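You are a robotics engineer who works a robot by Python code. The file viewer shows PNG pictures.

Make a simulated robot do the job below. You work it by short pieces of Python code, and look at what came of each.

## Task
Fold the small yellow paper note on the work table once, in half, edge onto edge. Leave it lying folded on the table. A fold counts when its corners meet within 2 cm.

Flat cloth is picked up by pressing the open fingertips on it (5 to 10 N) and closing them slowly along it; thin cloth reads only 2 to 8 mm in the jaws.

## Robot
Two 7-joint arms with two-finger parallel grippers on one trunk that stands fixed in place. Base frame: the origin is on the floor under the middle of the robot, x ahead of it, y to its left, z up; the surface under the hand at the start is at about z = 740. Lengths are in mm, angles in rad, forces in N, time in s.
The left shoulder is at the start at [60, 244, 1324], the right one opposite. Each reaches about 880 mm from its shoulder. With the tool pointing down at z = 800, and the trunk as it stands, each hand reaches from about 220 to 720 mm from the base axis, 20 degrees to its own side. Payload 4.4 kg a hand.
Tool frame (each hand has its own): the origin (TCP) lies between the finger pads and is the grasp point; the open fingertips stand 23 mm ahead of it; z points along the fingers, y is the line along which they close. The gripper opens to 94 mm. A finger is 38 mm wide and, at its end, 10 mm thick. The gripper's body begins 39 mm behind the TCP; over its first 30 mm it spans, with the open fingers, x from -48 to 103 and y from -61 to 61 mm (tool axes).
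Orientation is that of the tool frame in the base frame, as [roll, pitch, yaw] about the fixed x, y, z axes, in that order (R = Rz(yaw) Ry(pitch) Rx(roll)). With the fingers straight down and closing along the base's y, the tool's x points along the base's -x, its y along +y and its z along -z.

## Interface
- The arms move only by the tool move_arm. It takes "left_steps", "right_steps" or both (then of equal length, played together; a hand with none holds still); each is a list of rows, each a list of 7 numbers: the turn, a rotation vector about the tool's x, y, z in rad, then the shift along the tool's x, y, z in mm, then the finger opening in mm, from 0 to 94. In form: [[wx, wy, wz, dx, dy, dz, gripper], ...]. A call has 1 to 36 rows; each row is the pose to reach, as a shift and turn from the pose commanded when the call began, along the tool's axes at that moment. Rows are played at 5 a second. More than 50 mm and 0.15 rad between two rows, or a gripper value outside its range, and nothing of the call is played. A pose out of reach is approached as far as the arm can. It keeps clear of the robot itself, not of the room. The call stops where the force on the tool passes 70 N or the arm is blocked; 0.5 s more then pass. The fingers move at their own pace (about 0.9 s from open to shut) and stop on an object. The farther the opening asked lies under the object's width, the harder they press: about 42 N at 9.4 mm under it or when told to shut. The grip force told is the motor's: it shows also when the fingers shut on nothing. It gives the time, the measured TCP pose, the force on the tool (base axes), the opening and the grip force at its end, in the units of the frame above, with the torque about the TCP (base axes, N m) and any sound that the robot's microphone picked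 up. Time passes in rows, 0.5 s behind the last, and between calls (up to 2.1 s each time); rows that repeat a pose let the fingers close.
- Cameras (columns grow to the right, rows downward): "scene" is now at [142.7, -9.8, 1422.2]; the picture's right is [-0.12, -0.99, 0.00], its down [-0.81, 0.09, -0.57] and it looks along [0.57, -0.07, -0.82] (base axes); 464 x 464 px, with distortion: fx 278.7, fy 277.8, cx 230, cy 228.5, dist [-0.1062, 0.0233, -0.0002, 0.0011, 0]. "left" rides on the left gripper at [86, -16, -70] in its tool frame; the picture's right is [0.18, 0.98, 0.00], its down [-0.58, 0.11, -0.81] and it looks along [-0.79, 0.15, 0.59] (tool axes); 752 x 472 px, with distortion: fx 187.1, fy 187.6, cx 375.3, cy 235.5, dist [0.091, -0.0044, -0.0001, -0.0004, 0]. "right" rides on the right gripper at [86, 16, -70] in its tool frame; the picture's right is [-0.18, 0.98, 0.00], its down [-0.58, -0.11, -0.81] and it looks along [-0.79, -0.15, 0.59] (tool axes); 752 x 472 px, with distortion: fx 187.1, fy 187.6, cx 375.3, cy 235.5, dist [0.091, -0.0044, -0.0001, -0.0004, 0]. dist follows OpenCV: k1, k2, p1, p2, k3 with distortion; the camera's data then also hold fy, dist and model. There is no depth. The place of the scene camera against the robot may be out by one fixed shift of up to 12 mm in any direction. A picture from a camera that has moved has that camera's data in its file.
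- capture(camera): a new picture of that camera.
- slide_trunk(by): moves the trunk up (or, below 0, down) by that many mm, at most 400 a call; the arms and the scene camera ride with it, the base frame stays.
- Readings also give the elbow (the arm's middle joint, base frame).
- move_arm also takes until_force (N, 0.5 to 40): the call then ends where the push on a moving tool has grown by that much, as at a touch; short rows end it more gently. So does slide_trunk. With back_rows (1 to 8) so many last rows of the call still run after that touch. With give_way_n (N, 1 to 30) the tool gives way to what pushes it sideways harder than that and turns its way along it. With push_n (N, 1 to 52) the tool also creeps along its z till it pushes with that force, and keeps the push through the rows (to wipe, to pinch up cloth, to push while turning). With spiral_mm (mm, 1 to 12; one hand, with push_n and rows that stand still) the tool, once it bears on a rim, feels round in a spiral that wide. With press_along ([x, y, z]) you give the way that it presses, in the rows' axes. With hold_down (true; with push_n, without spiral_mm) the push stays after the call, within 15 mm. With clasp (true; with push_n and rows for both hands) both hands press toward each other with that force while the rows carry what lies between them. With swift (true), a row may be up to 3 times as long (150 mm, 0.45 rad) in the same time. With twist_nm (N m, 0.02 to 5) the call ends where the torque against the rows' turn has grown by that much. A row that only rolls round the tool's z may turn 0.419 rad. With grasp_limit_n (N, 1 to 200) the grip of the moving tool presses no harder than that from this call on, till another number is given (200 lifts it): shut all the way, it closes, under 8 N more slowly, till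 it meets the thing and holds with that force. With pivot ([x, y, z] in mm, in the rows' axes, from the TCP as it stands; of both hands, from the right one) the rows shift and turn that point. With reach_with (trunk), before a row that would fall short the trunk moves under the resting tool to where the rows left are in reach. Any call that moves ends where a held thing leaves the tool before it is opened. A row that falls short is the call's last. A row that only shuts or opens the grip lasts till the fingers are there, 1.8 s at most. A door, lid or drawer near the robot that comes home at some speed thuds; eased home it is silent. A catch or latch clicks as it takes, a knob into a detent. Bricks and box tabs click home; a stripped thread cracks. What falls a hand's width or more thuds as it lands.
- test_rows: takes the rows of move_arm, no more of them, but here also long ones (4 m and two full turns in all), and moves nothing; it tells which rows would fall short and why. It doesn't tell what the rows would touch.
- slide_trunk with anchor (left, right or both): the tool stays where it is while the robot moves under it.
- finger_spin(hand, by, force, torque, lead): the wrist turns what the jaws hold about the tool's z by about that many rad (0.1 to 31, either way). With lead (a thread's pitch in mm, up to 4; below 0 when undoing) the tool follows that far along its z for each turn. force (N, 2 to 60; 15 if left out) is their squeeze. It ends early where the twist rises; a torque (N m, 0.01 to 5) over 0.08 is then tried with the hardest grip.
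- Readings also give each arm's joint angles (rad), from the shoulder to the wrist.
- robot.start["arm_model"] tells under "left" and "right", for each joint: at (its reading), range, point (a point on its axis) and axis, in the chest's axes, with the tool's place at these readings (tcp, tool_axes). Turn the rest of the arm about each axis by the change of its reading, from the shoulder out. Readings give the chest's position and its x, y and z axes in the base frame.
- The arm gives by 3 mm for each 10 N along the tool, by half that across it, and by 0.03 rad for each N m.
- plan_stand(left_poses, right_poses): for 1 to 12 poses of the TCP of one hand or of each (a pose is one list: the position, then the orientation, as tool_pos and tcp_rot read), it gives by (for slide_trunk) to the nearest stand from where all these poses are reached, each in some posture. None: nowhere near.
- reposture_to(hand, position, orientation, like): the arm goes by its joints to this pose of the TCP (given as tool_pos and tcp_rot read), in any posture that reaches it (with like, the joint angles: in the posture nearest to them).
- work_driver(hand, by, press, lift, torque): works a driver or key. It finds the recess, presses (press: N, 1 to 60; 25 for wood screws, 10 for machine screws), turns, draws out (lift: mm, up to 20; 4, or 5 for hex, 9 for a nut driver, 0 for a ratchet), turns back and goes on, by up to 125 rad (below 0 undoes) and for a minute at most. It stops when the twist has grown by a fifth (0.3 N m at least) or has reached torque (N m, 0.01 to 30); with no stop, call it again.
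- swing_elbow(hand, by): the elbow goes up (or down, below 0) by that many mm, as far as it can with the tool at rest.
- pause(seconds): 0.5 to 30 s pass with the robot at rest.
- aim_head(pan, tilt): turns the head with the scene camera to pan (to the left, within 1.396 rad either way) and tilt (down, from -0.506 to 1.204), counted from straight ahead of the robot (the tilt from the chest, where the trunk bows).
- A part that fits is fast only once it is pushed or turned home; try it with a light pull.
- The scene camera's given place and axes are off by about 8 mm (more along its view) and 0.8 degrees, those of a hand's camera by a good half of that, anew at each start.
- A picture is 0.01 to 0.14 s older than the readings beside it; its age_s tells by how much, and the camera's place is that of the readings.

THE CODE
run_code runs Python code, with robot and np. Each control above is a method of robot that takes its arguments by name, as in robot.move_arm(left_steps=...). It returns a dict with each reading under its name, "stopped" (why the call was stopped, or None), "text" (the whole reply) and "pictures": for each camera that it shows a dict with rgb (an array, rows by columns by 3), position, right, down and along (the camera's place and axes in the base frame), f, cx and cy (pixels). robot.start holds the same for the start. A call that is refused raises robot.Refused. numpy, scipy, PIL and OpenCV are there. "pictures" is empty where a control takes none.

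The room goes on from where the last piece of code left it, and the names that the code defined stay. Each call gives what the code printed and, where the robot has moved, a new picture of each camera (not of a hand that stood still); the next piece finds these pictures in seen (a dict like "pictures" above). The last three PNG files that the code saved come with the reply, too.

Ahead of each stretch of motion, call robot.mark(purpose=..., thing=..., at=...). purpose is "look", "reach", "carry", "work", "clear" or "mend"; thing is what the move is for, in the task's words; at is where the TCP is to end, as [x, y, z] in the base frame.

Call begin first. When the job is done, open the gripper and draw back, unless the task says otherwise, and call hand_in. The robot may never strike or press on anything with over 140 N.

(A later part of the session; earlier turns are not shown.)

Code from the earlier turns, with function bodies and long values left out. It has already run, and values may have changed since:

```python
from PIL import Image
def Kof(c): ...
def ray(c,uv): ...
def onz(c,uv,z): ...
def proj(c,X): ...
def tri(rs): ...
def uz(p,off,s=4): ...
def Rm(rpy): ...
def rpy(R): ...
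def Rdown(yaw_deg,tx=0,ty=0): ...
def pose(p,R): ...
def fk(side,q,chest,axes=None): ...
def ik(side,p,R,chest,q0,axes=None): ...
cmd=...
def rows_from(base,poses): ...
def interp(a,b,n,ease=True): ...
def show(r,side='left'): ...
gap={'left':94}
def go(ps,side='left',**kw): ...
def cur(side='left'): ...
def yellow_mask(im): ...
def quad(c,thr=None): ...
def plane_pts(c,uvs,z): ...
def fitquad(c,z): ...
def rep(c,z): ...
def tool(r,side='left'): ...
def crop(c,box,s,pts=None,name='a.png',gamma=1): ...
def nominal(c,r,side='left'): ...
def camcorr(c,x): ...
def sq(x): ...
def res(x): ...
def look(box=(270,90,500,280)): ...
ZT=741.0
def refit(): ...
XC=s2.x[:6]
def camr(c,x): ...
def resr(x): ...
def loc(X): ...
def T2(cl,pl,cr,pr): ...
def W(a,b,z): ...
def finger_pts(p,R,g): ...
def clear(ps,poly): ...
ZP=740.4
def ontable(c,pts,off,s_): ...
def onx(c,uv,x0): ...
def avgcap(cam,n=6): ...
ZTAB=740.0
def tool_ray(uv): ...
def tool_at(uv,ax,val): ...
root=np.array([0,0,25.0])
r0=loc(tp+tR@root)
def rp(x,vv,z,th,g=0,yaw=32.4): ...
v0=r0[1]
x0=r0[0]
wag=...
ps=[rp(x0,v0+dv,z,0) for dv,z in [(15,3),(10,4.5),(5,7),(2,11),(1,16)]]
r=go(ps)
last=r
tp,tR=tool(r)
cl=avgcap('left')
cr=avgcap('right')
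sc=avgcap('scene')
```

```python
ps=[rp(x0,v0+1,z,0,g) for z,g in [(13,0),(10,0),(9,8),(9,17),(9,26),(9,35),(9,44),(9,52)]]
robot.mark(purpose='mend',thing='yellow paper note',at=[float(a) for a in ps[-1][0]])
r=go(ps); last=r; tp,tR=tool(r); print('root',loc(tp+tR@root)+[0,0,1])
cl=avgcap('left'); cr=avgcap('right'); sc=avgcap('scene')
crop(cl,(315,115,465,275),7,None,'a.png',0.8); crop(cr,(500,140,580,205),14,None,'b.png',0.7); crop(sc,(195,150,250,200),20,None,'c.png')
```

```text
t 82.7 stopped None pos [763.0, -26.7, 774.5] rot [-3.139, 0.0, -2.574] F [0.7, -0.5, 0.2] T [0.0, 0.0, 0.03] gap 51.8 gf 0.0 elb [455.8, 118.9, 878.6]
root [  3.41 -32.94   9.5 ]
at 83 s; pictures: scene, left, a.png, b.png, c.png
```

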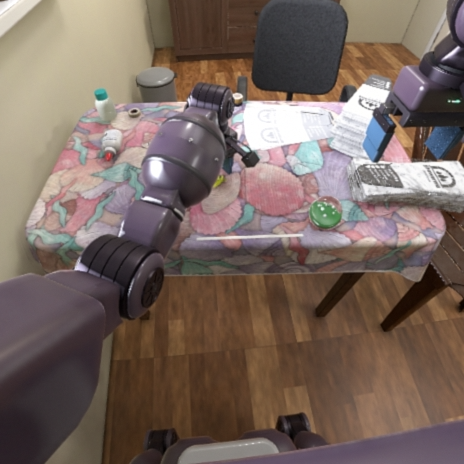

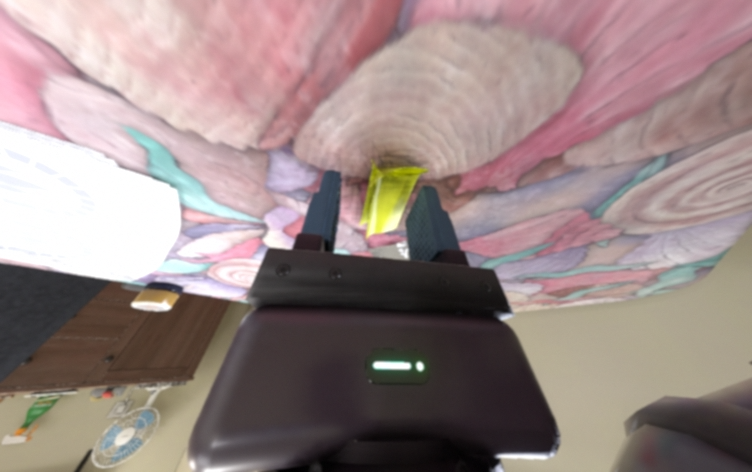

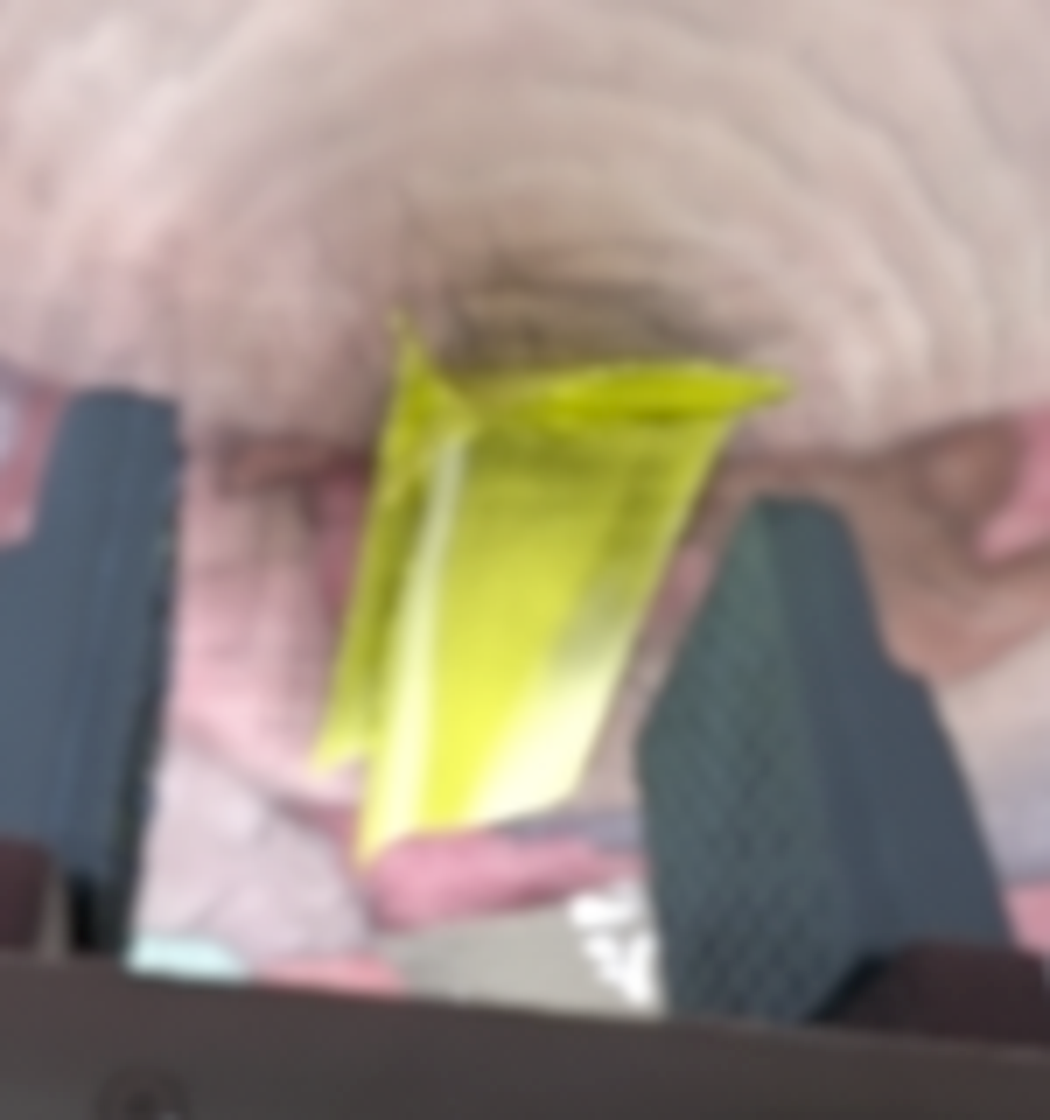

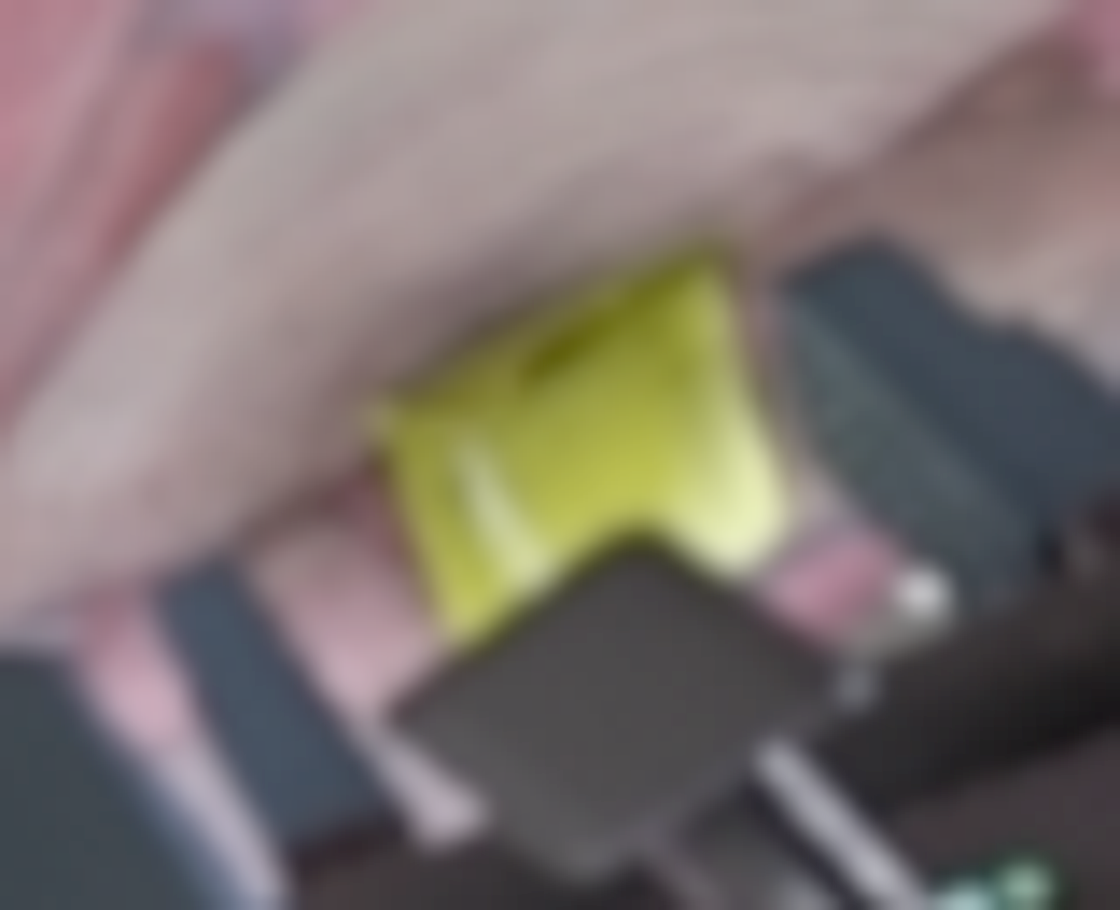

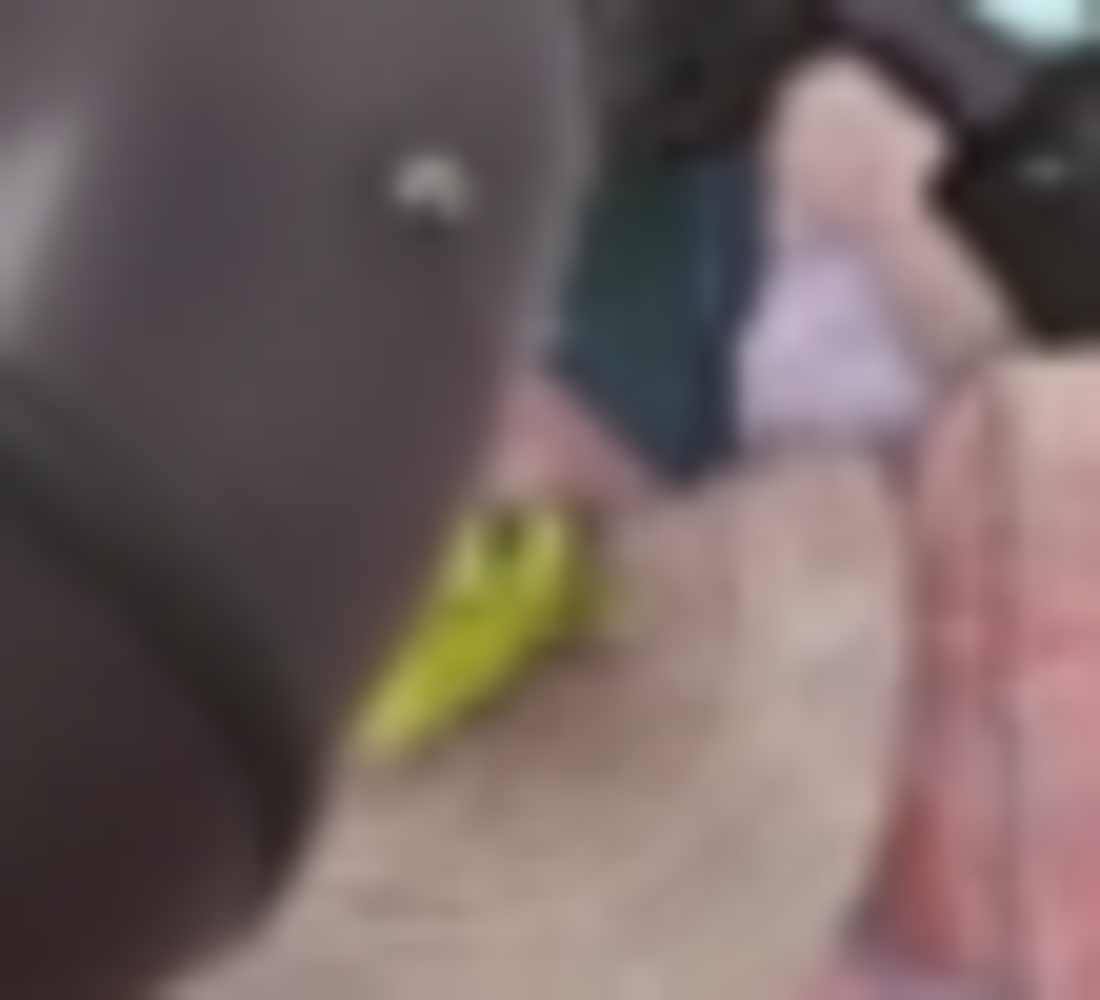

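```python
cl8,cr8,r8=cl,cr,last
o_=(315,115)
print('tool',loc(tool(last)[0]))
F=ontable(cl,[(578,795),(728,425)],o_,7); print('ridge on table',F)
for n,p in dict(Bfar=(314,771),Afar=(360,872),Aroot=(410,835),Broot=(360,760)).items(): print(n,[onx(cl,uz(p,o_,7),x) for x in (F[0,0]-2,F[0,0],F[0,0]+2)])
for n,a,b in [('near apex',(790,385),(722,240)),('near corner',(400,315),(368,410)),('near root',(470,410),(450,410))]:
    print(n,T2(cl,uz(a,o_,7),cr,uz(b,(500,140),14)))
crop(cl,(360,150,435,245),13,None,'a.png',1.3)
```

```text
tool [  3.41 -32.88  33.5 ]
ridge on table [[-38.03  -6.9   -0.6 ]
 [ 20.65  -7.95  -0.6 ]]
Bfar [array([-40.03, -42.32,  -1.24]), array([-38.03, -42.44,   0.39]), array([-36.03, -42.55,   2.01])]
Afar [array([-40.03, -35.66,  14.17]), array([-38.03, -35.87,  15.57]), array([-36.03, -36.08,  16.97])]
Aroot [array([-40.03, -29.35,   7.56]), array([-38.03, -29.66,   9.05]), array([-36.03, -29.96,  10.55])]
Broot [array([-40.03, -36.29,  -4.01]), array([-38.03, -36.5 ,  -2.35]), array([-36.03, -36.7 ,  -0.68])]
near apex (array([32.31, -8.16,  9.78]), np.float64(0.0))
near corner (array([ 32.18, -41.33,   8.07]), np.float64(0.6))
near root (array([ 22.9 , -33.81,   6.18]), np.float64(0.3))
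at 83 s; pictures: a.png
```

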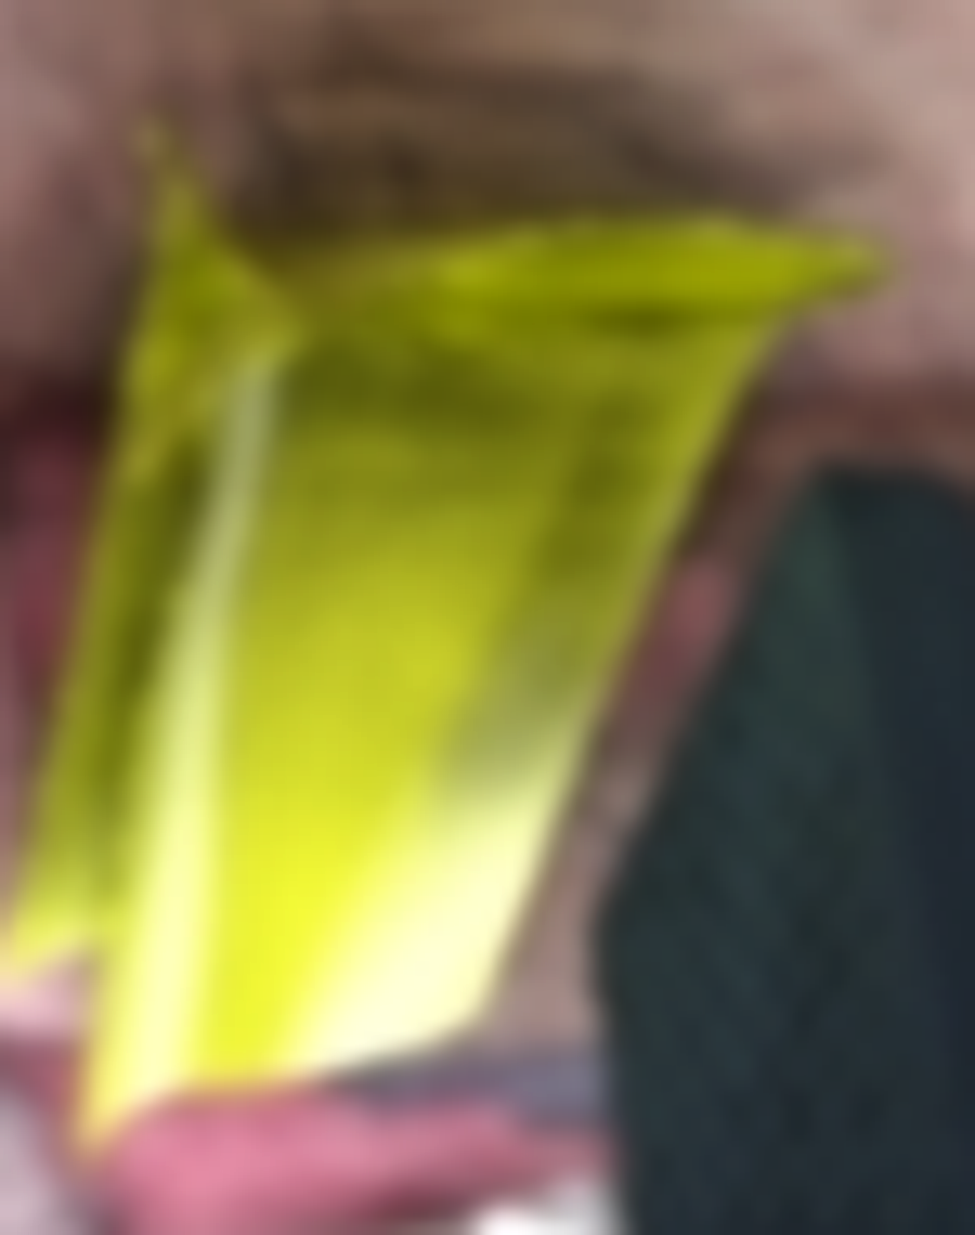

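```python
for yaw in (123,100,80,60,-57):
    ps=interp(cur(),(W(0,-26,60),Rdown(yaw),0),14)
    print(yaw,robot.test_rows(left_steps=rows_from(cmd['left'],ps))['text'])
print(last['left_joint angles']); print([l for l in last['text'].split('\n') if 'allow' in l])
```

```text
123 every row is in reach
100 every row is in reach
80 every row is in reach
60 every row is in reach
-57 every row is in reach
[1.318, -0.091, -0.017, 1.025, 0.016, -1.829, 1.007]
["left joints allow a turn about the tool's z of: [4.538, -0.698]"]
at 83 s; pictures: scene
```

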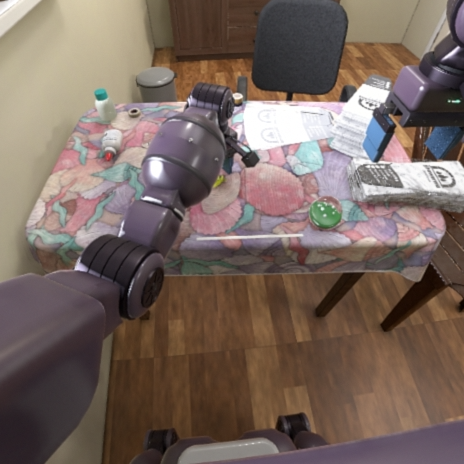

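```python
p0,R_,g0=cur(); l0=loc(p0)
ps=[(W(l0[0],l0[1],l0[2]+6),R_,52),(W(l0[0],l0[1]+0.5,l0[2]+15),Rdown(34),52)]
ps+=interp(ps[-1],(W(8,-26,60),Rdown(122),0),14)
ps=[(p+[0,0,6*np.sin(np.pi*min(1,max(0,(i-1)/14)))],R,g) for i,(p,R,g) in enumerate(ps)]
print(robot.test_rows(left_steps=rows_from(cmd['left'],ps))['text'])
robot.mark(purpose='mend',thing='yellow paper note',at=[float(a) for a in ps[-1][0]])
r=go(ps); last=r; print(loc(tool(r)[0]),r['left_joint angles'])
cl=avgcap('left'); cr=avgcap('right'); sc=avgcap('scene')
crop(cl,(300,90,470,210),8,None,'a.png',1.0); crop(cr,(500,135,580,200),14,None,'b.png',0.7); crop(sc,(195,150,250,200),20,None,'c.png')
```

```text
every row is in reach
t 86.5 stopped None pos [754.0, -22.5, 801.6] rot [3.139, -0.002, -1.011] F [0.0, 0.0, 0.1] T [0.0, -0.01, 0.0] gap 0.0 gf 32.8 elb [438.1, 97.1, 874.2]
[  8.65 -24.44  60.6 ] [1.309, -0.164, 0.103, 1.129, -0.131, -1.918, 2.489]
at 86 s; pictures: scene, left, a.png, b.png, c.png
```

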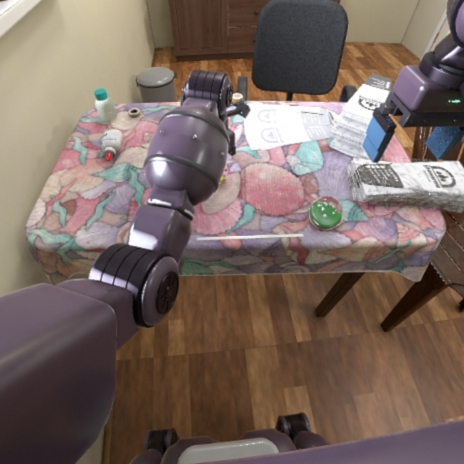

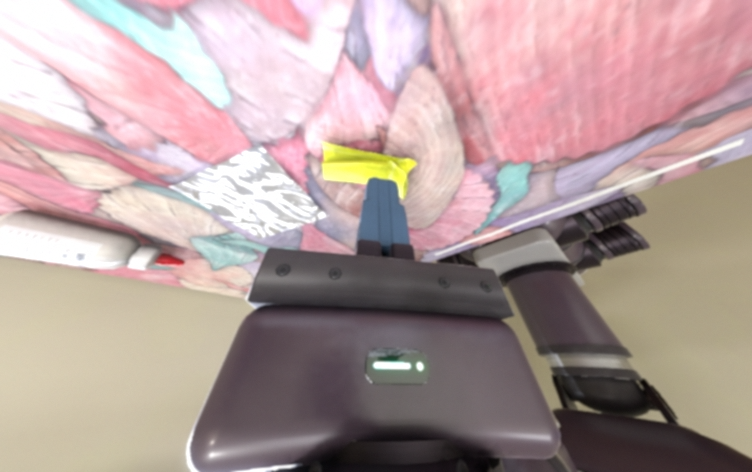

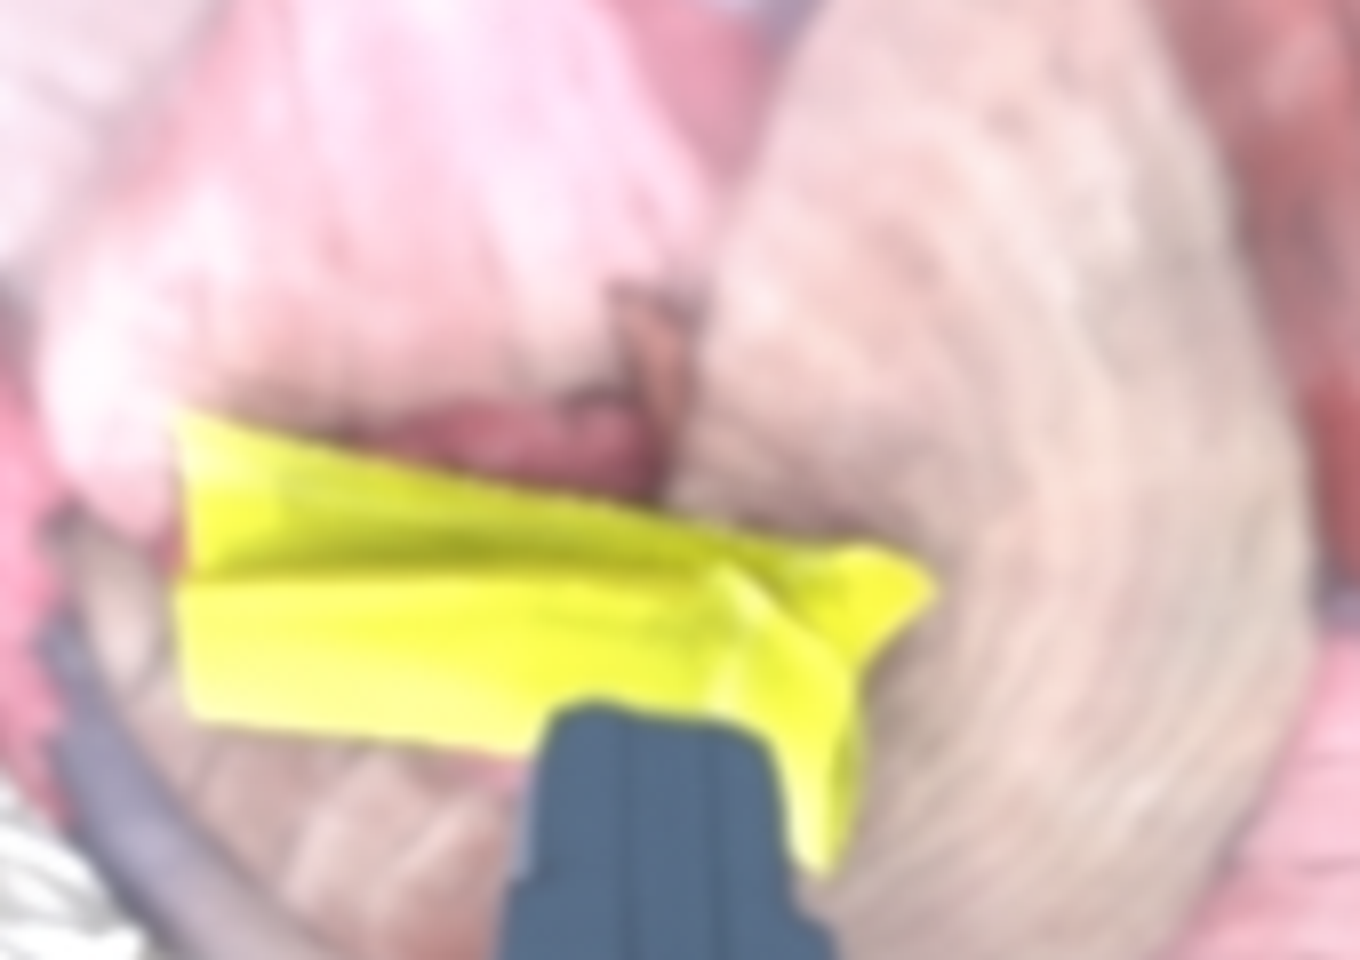

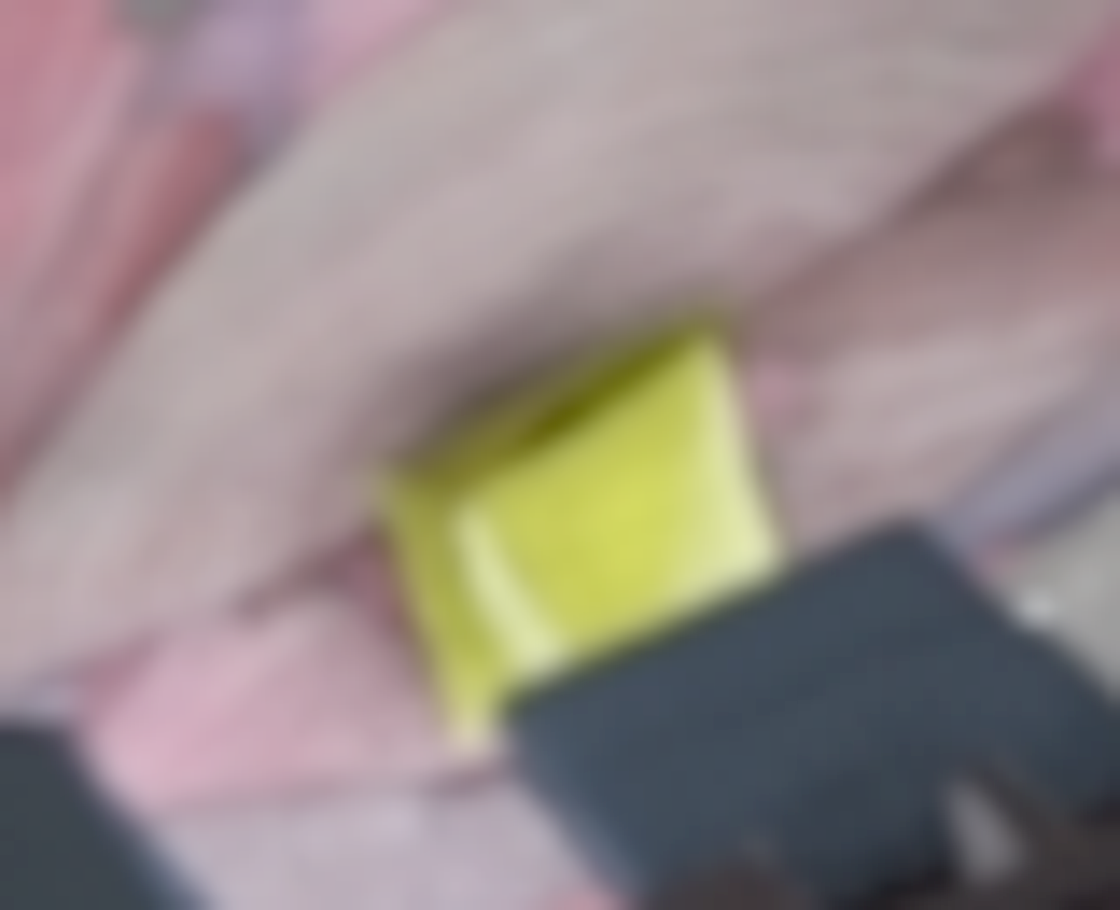

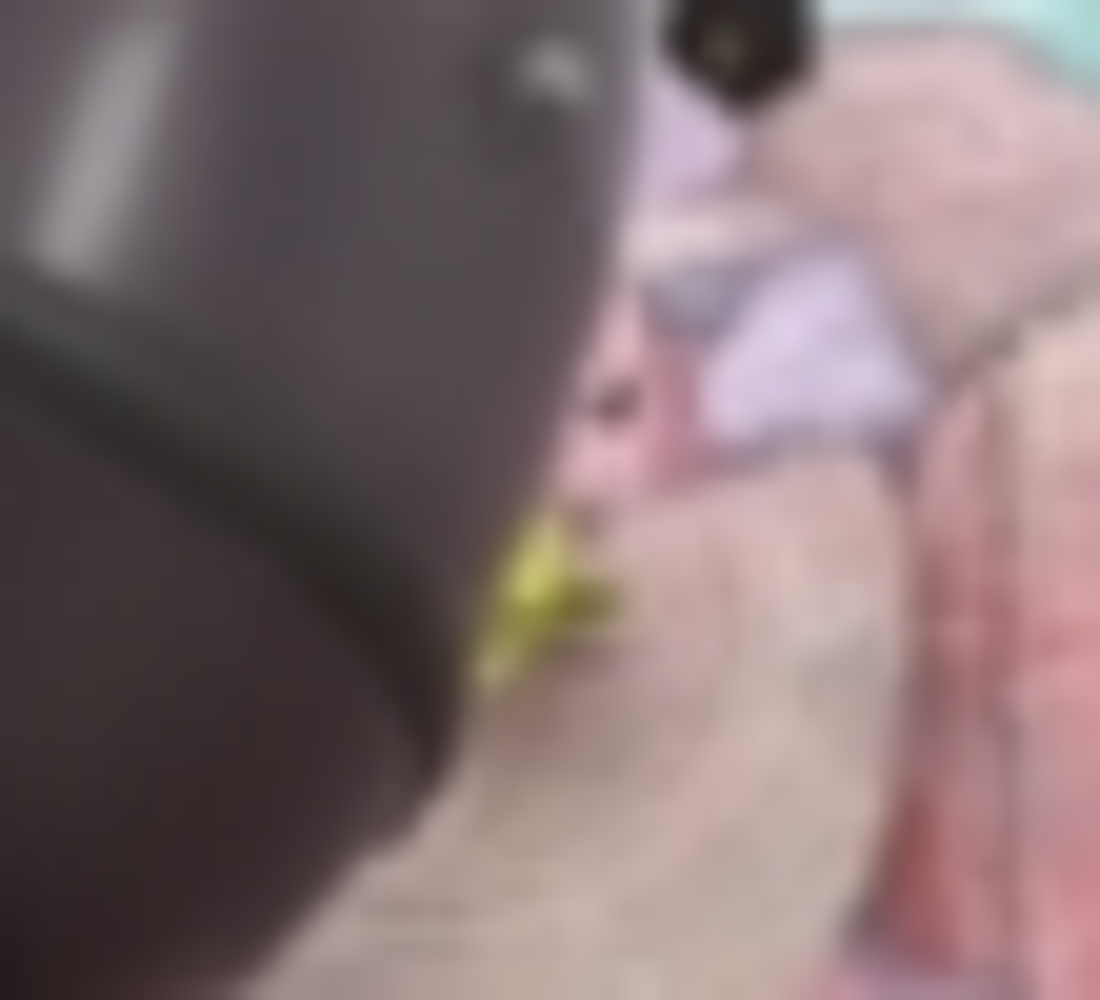

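```python
cl9,cr9,r9=cl,cr,last
def TL(c1,p1,c2,p2):
    X,e=tri([ray(camcorr(c1,XC),p1),ray(camcorr(c2,XC),p2)]); return loc(X),round(e[0],1)
o9=(300,90)
pts={}
for n,a,b in [('Bfar',(314,771),(170,405)),('Afar',(360,872),(174,588)),('apex far',(578,795),(192,718)),('Bnear',(400,315),(940,585)),('apex near',(790,385),(830,880))]:
    pts[n]=TL(cl8,uz(a,o_,7),cl9,uz(b,o9,8)); print(n,pts[n])
print('far gap',np.linalg.norm(pts['Bfar'][0]-pts['Afar'][0]))
# epipolar candidates for A's near corner
o,d=ray(camcorr(cl9,XC),uz((720,560),o9,8))
cand=[o+d*(ZT+z-o[2])/d[2] for z in (4,8,12,16,20)]
print([loc(x) for x in cand])
crop(camcorr(cl8,XC),(360,150,435,245),13,cand,'a.png',1.0)
im=cl9['rgb'][130:205,310:430].astype(float); 
ch_=np.clip((im[...,0]+im[...,1])/2*0.6+im[...,2]*0.8-100,0,255)
Image.fromarray(ch_.astype(np.uint8)).resize((1440,900),Image.BICUBIC).save('b.png')
crop(cl9,(365,140,430,205),16,None,'c.png',2.0)
```

```text
Bfar (array([-36.  , -41.76,   2.89]), np.float64(1.1))
Afar (array([-33.7 , -35.57,  19.47]), np.float64(1.1))
apex far (array([-36.92,  -6.82,   0.93]), np.float64(0.7))
Bnear (array([ 33.76, -41.57,  11.51]), np.float64(0.7))
apex near (array([33.56, -8.19, 13.52]), np.float64(1.6))
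far gap 17.852848142875178
[array([ 14.41, -35.51,   4.  ]), array([ 13.66, -37.95,   8.  ]), array([ 12.92, -40.38,  12.  ]), array([ 12.17, -42.82,  16.  ]), array([ 11.43, -45.26,  20.  ])]
at 86 s; pictures: a.png, b.png, c.png
```

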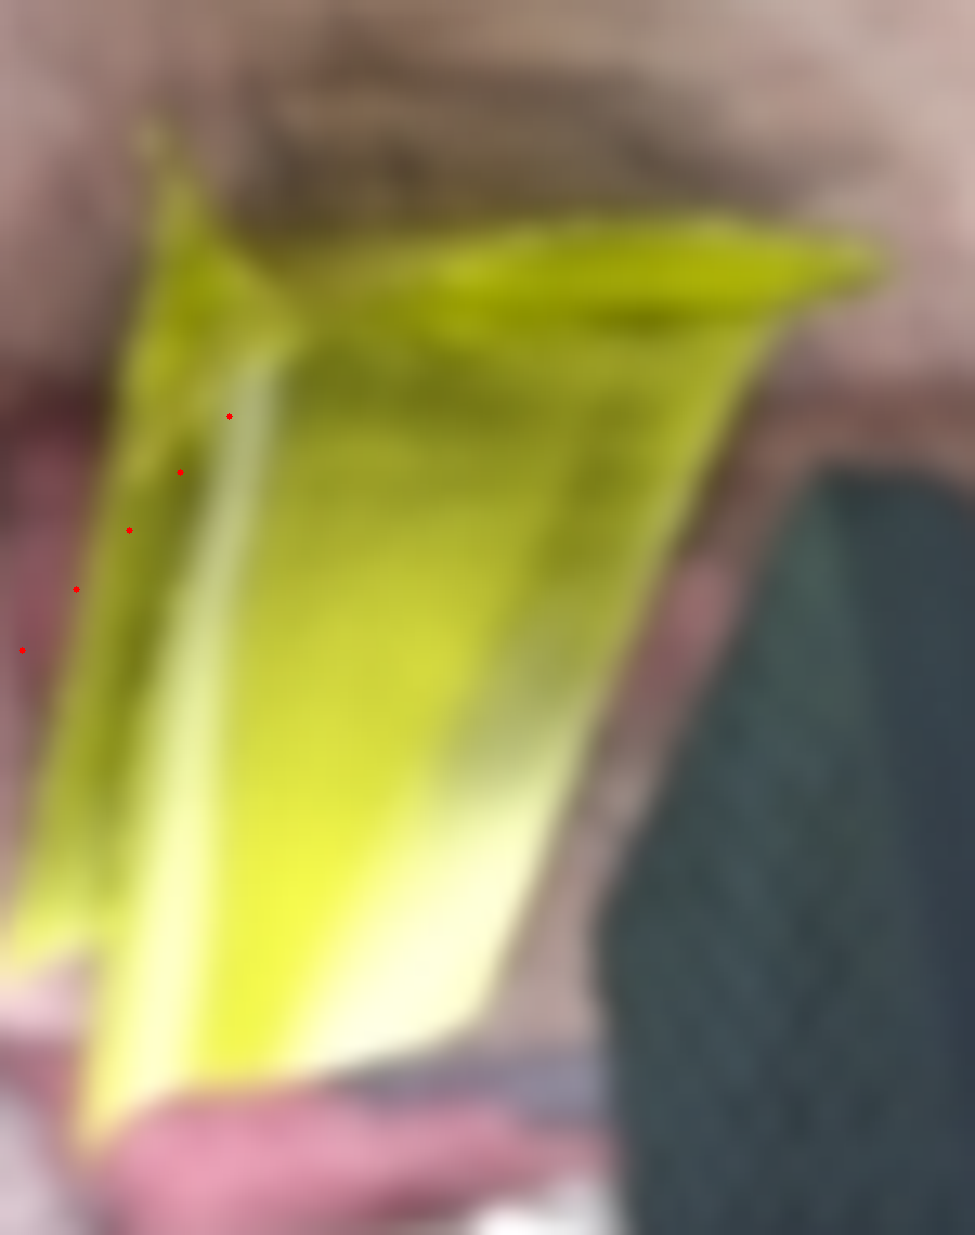

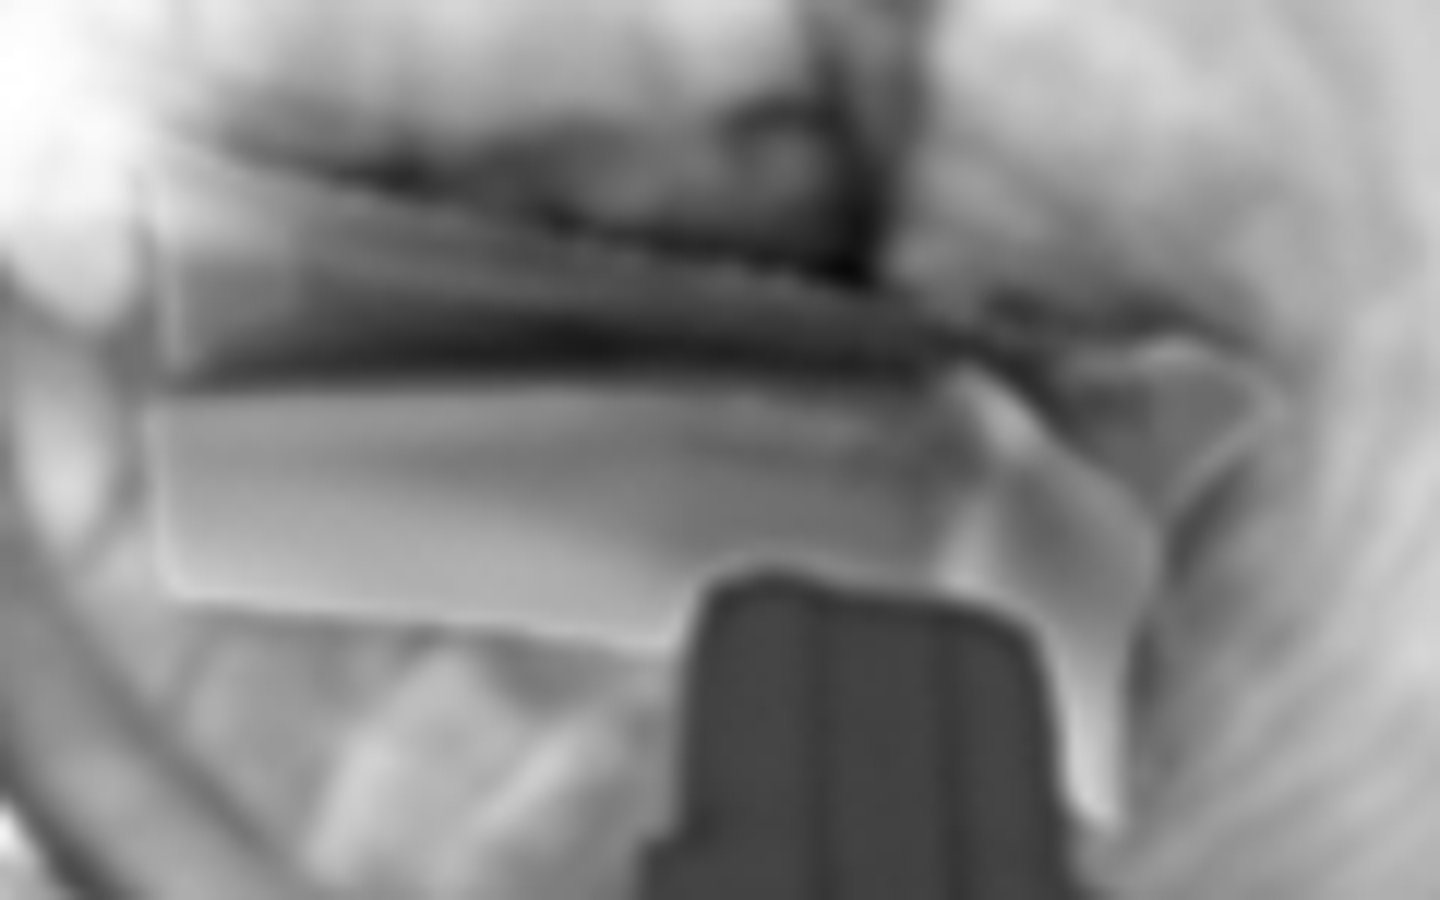

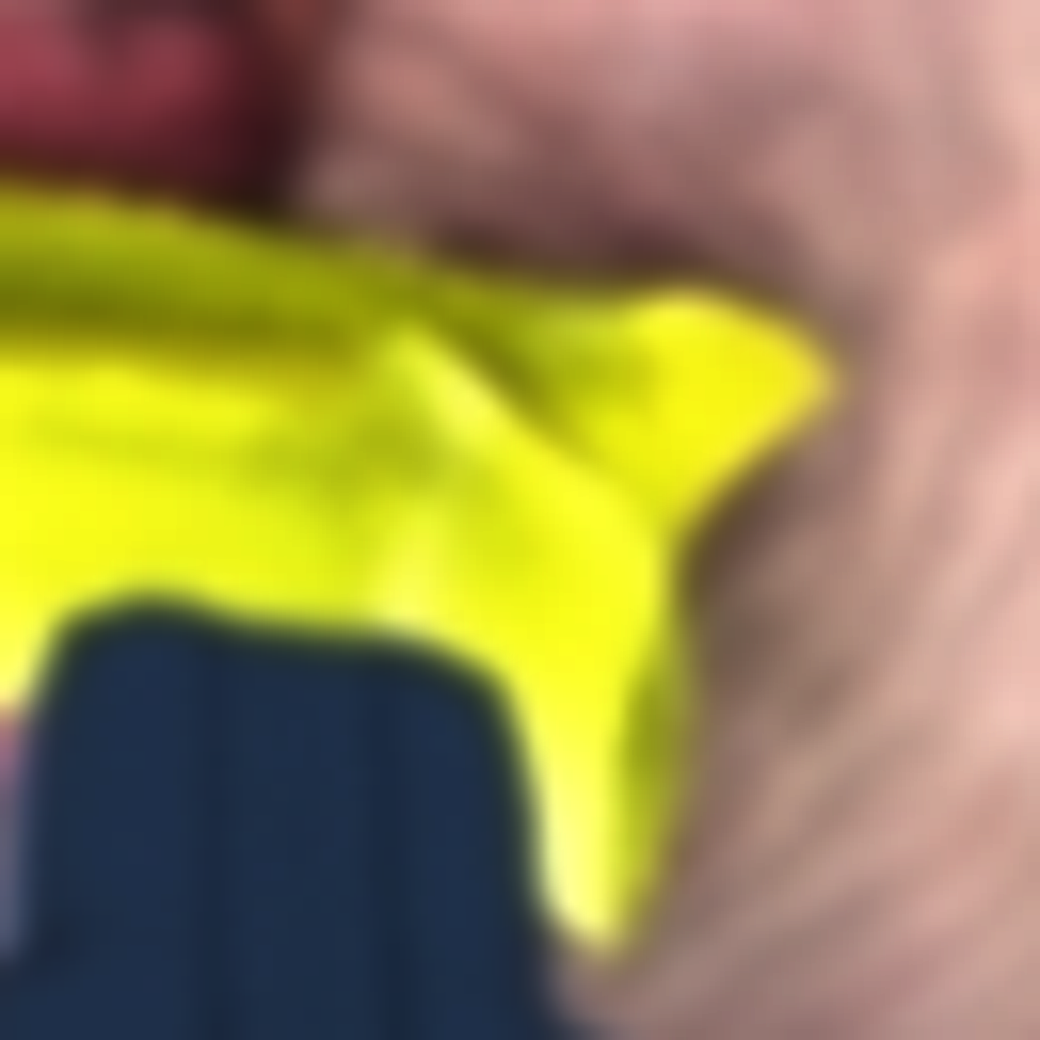

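```python
cmd['left']=tool(last); gap['left']=0
Rp=Rdown(123)
H1=(W(-28,6.5,32),Rp,0)
l0=loc(cmd['left'][0])
ps=[(W(2,-17,59),Rp,0),(W(-9,-6,54),Rp,0),(W(-20,2.5,46),Rp,0),(W(-27,6,37),Rp,0),H1]
robot.mark(purpose='reach',thing='yellow paper note',at=[float(a) for a in H1[0]])
r=go(ps); last=r; print(loc(tool(r)[0]))
cl=avgcap('left'); cr=avgcap('right'); clA,rA=cl,r
crop(cl,(330,90,500,220),8,None,'a.png',1.3); crop(cr,(500,135,580,200),14,None,'b.png',0.7)
```

```text
t 87.8 stopped None pos [767.7, 25.4, 773.4] rot [3.138, -0.003, -0.995] F [0.0, -0.3, 0.2] T [0.0, 0.01, -0.03] gap 0.0 gf 32.5 elb [443.1, 124.6, 866.4]
[-28.98   8.2   32.4 ]
at 88 s; pictures: scene, left, a.png, b.png
```

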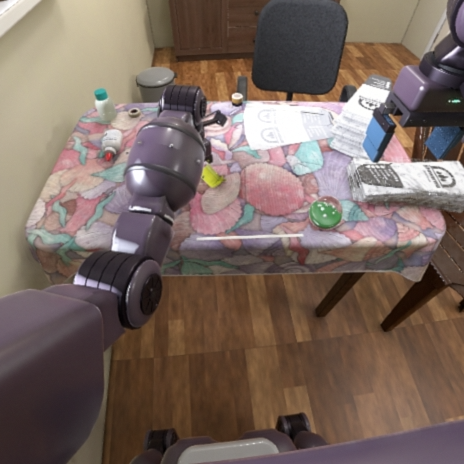

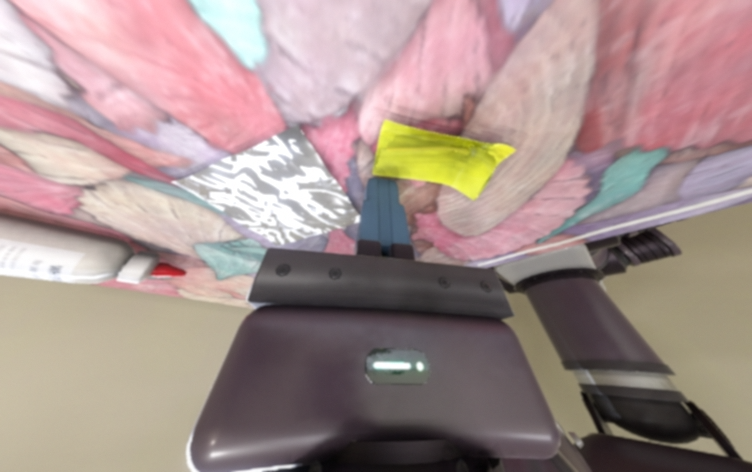

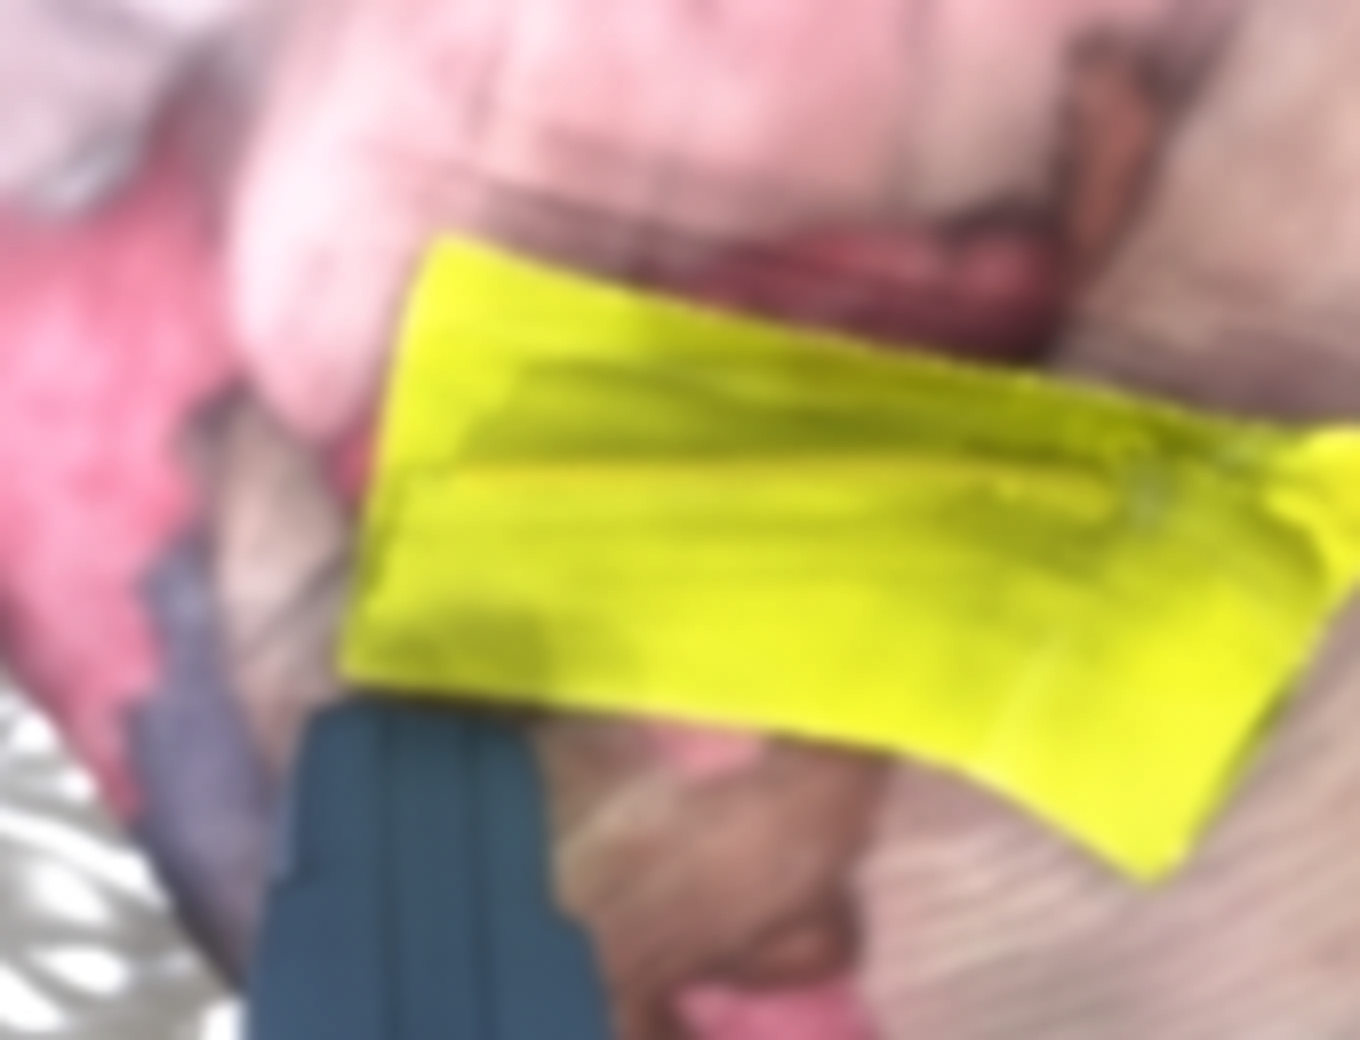

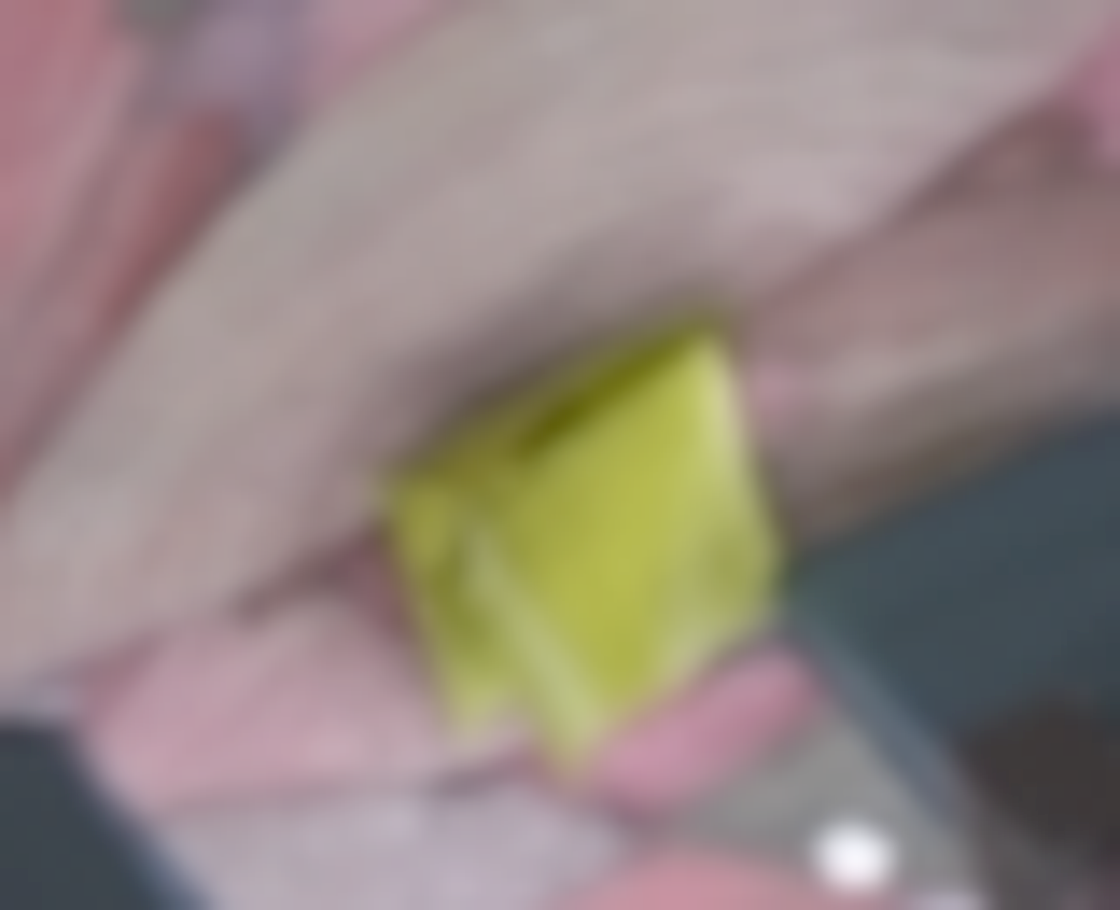

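```python
oA=(330,90); tp,tR=tool(last)
for p in [(340,677),(540,703),(880,745)]:
    X=onz(camcorr(clA,XC),uz(p,oA,8),ZP+0.3); print(loc(X),'in tool',tR.T@(X-tp))
for n,a,b in [('Bfar',(314,771),(440,230)),('Afar',(360,872),(385,478)),('apex far',(578,795),(340,677))]:
    print(n,TL(cl8,uz(a,o_,7),clA,uz(b,oA,8)))
X=onz(camcorr(clA,XC),uz((440,690),oA,8),ZP+0.3); ov=18.2-(tR.T@(X-tp))[0]; print('overlap',ov)
dx=5.0-ov
robot.mark(purpose='work',thing='yellow paper note',at=[float(a) for a in tp+tR@[dx,1.5,9]])
r=robot.move_arm(left_steps=[[0,0,0,dx*k,1.5*k,d,0] for k,d in [(0.6,2.5),(1,5.5),(1,8)]]); show(r); print(loc(tool(r)[0]))
r=robot.move_arm(left_steps=[[0,0,0,0,0,0,0]]*10,push_n=30,hold_down=True); show(r); last=r; tp,tR=tool(r); print(loc(tp),'F tool',tR.T@r['left_force'],'T tool',tR.T@r['left_ft_torque'])
cl=avgcap('left'); cr=avgcap('right')
crop(cl,(350,100,540,230),7,None,'a.png',1.3); crop(cr,(500,135,580,200),14,None,'b.png',0.7)
```

```text
[-35.96  -5.3   -0.3 ] in tool [13.39 -7.12 32.71]
[-18.74  -5.77  -0.3 ] in tool [13.9  10.1  32.78]
[11.62 -6.49 -0.3 ] in tool [14.67 40.46 32.89]
Bfar (array([-35.24, -41.65,   3.21]), np.float64(1.1))
Afar (array([-37.17, -34.46,  17.27]), np.float64(1.8))
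apex far (array([-36.08,  -7.14,   1.38]), np.float64(0.5))
overlap 4.539026551859649
t 88.7 stopped None pos [767.2, 23.6, 764.8] rot [3.138, -0.001, -0.995] F [-0.5, -1.1, 1.0] T [0.0, -0.03, 0.0] gap 0.0 gf 32.4 elb [440.4, 123.4, 861.6]
[-27.58   6.97  23.8 ]
t 91.0 stopped None pos [768.4, 22.7, 764.2] rot [-3.137, -0.012, -0.996] F [-4.3, 4.1, 27.4] T [-0.36, -0.09, -0.06] gap 0.0 gf 32.7 elb [442.3, 124.5, 860.3]
[-28.1    5.56  23.2 ] F tool [ -5.45   1.25 -27.47] T tool [-0.12  0.35  0.06]
at 91 s; pictures: scene, left, a.png, b.png
```

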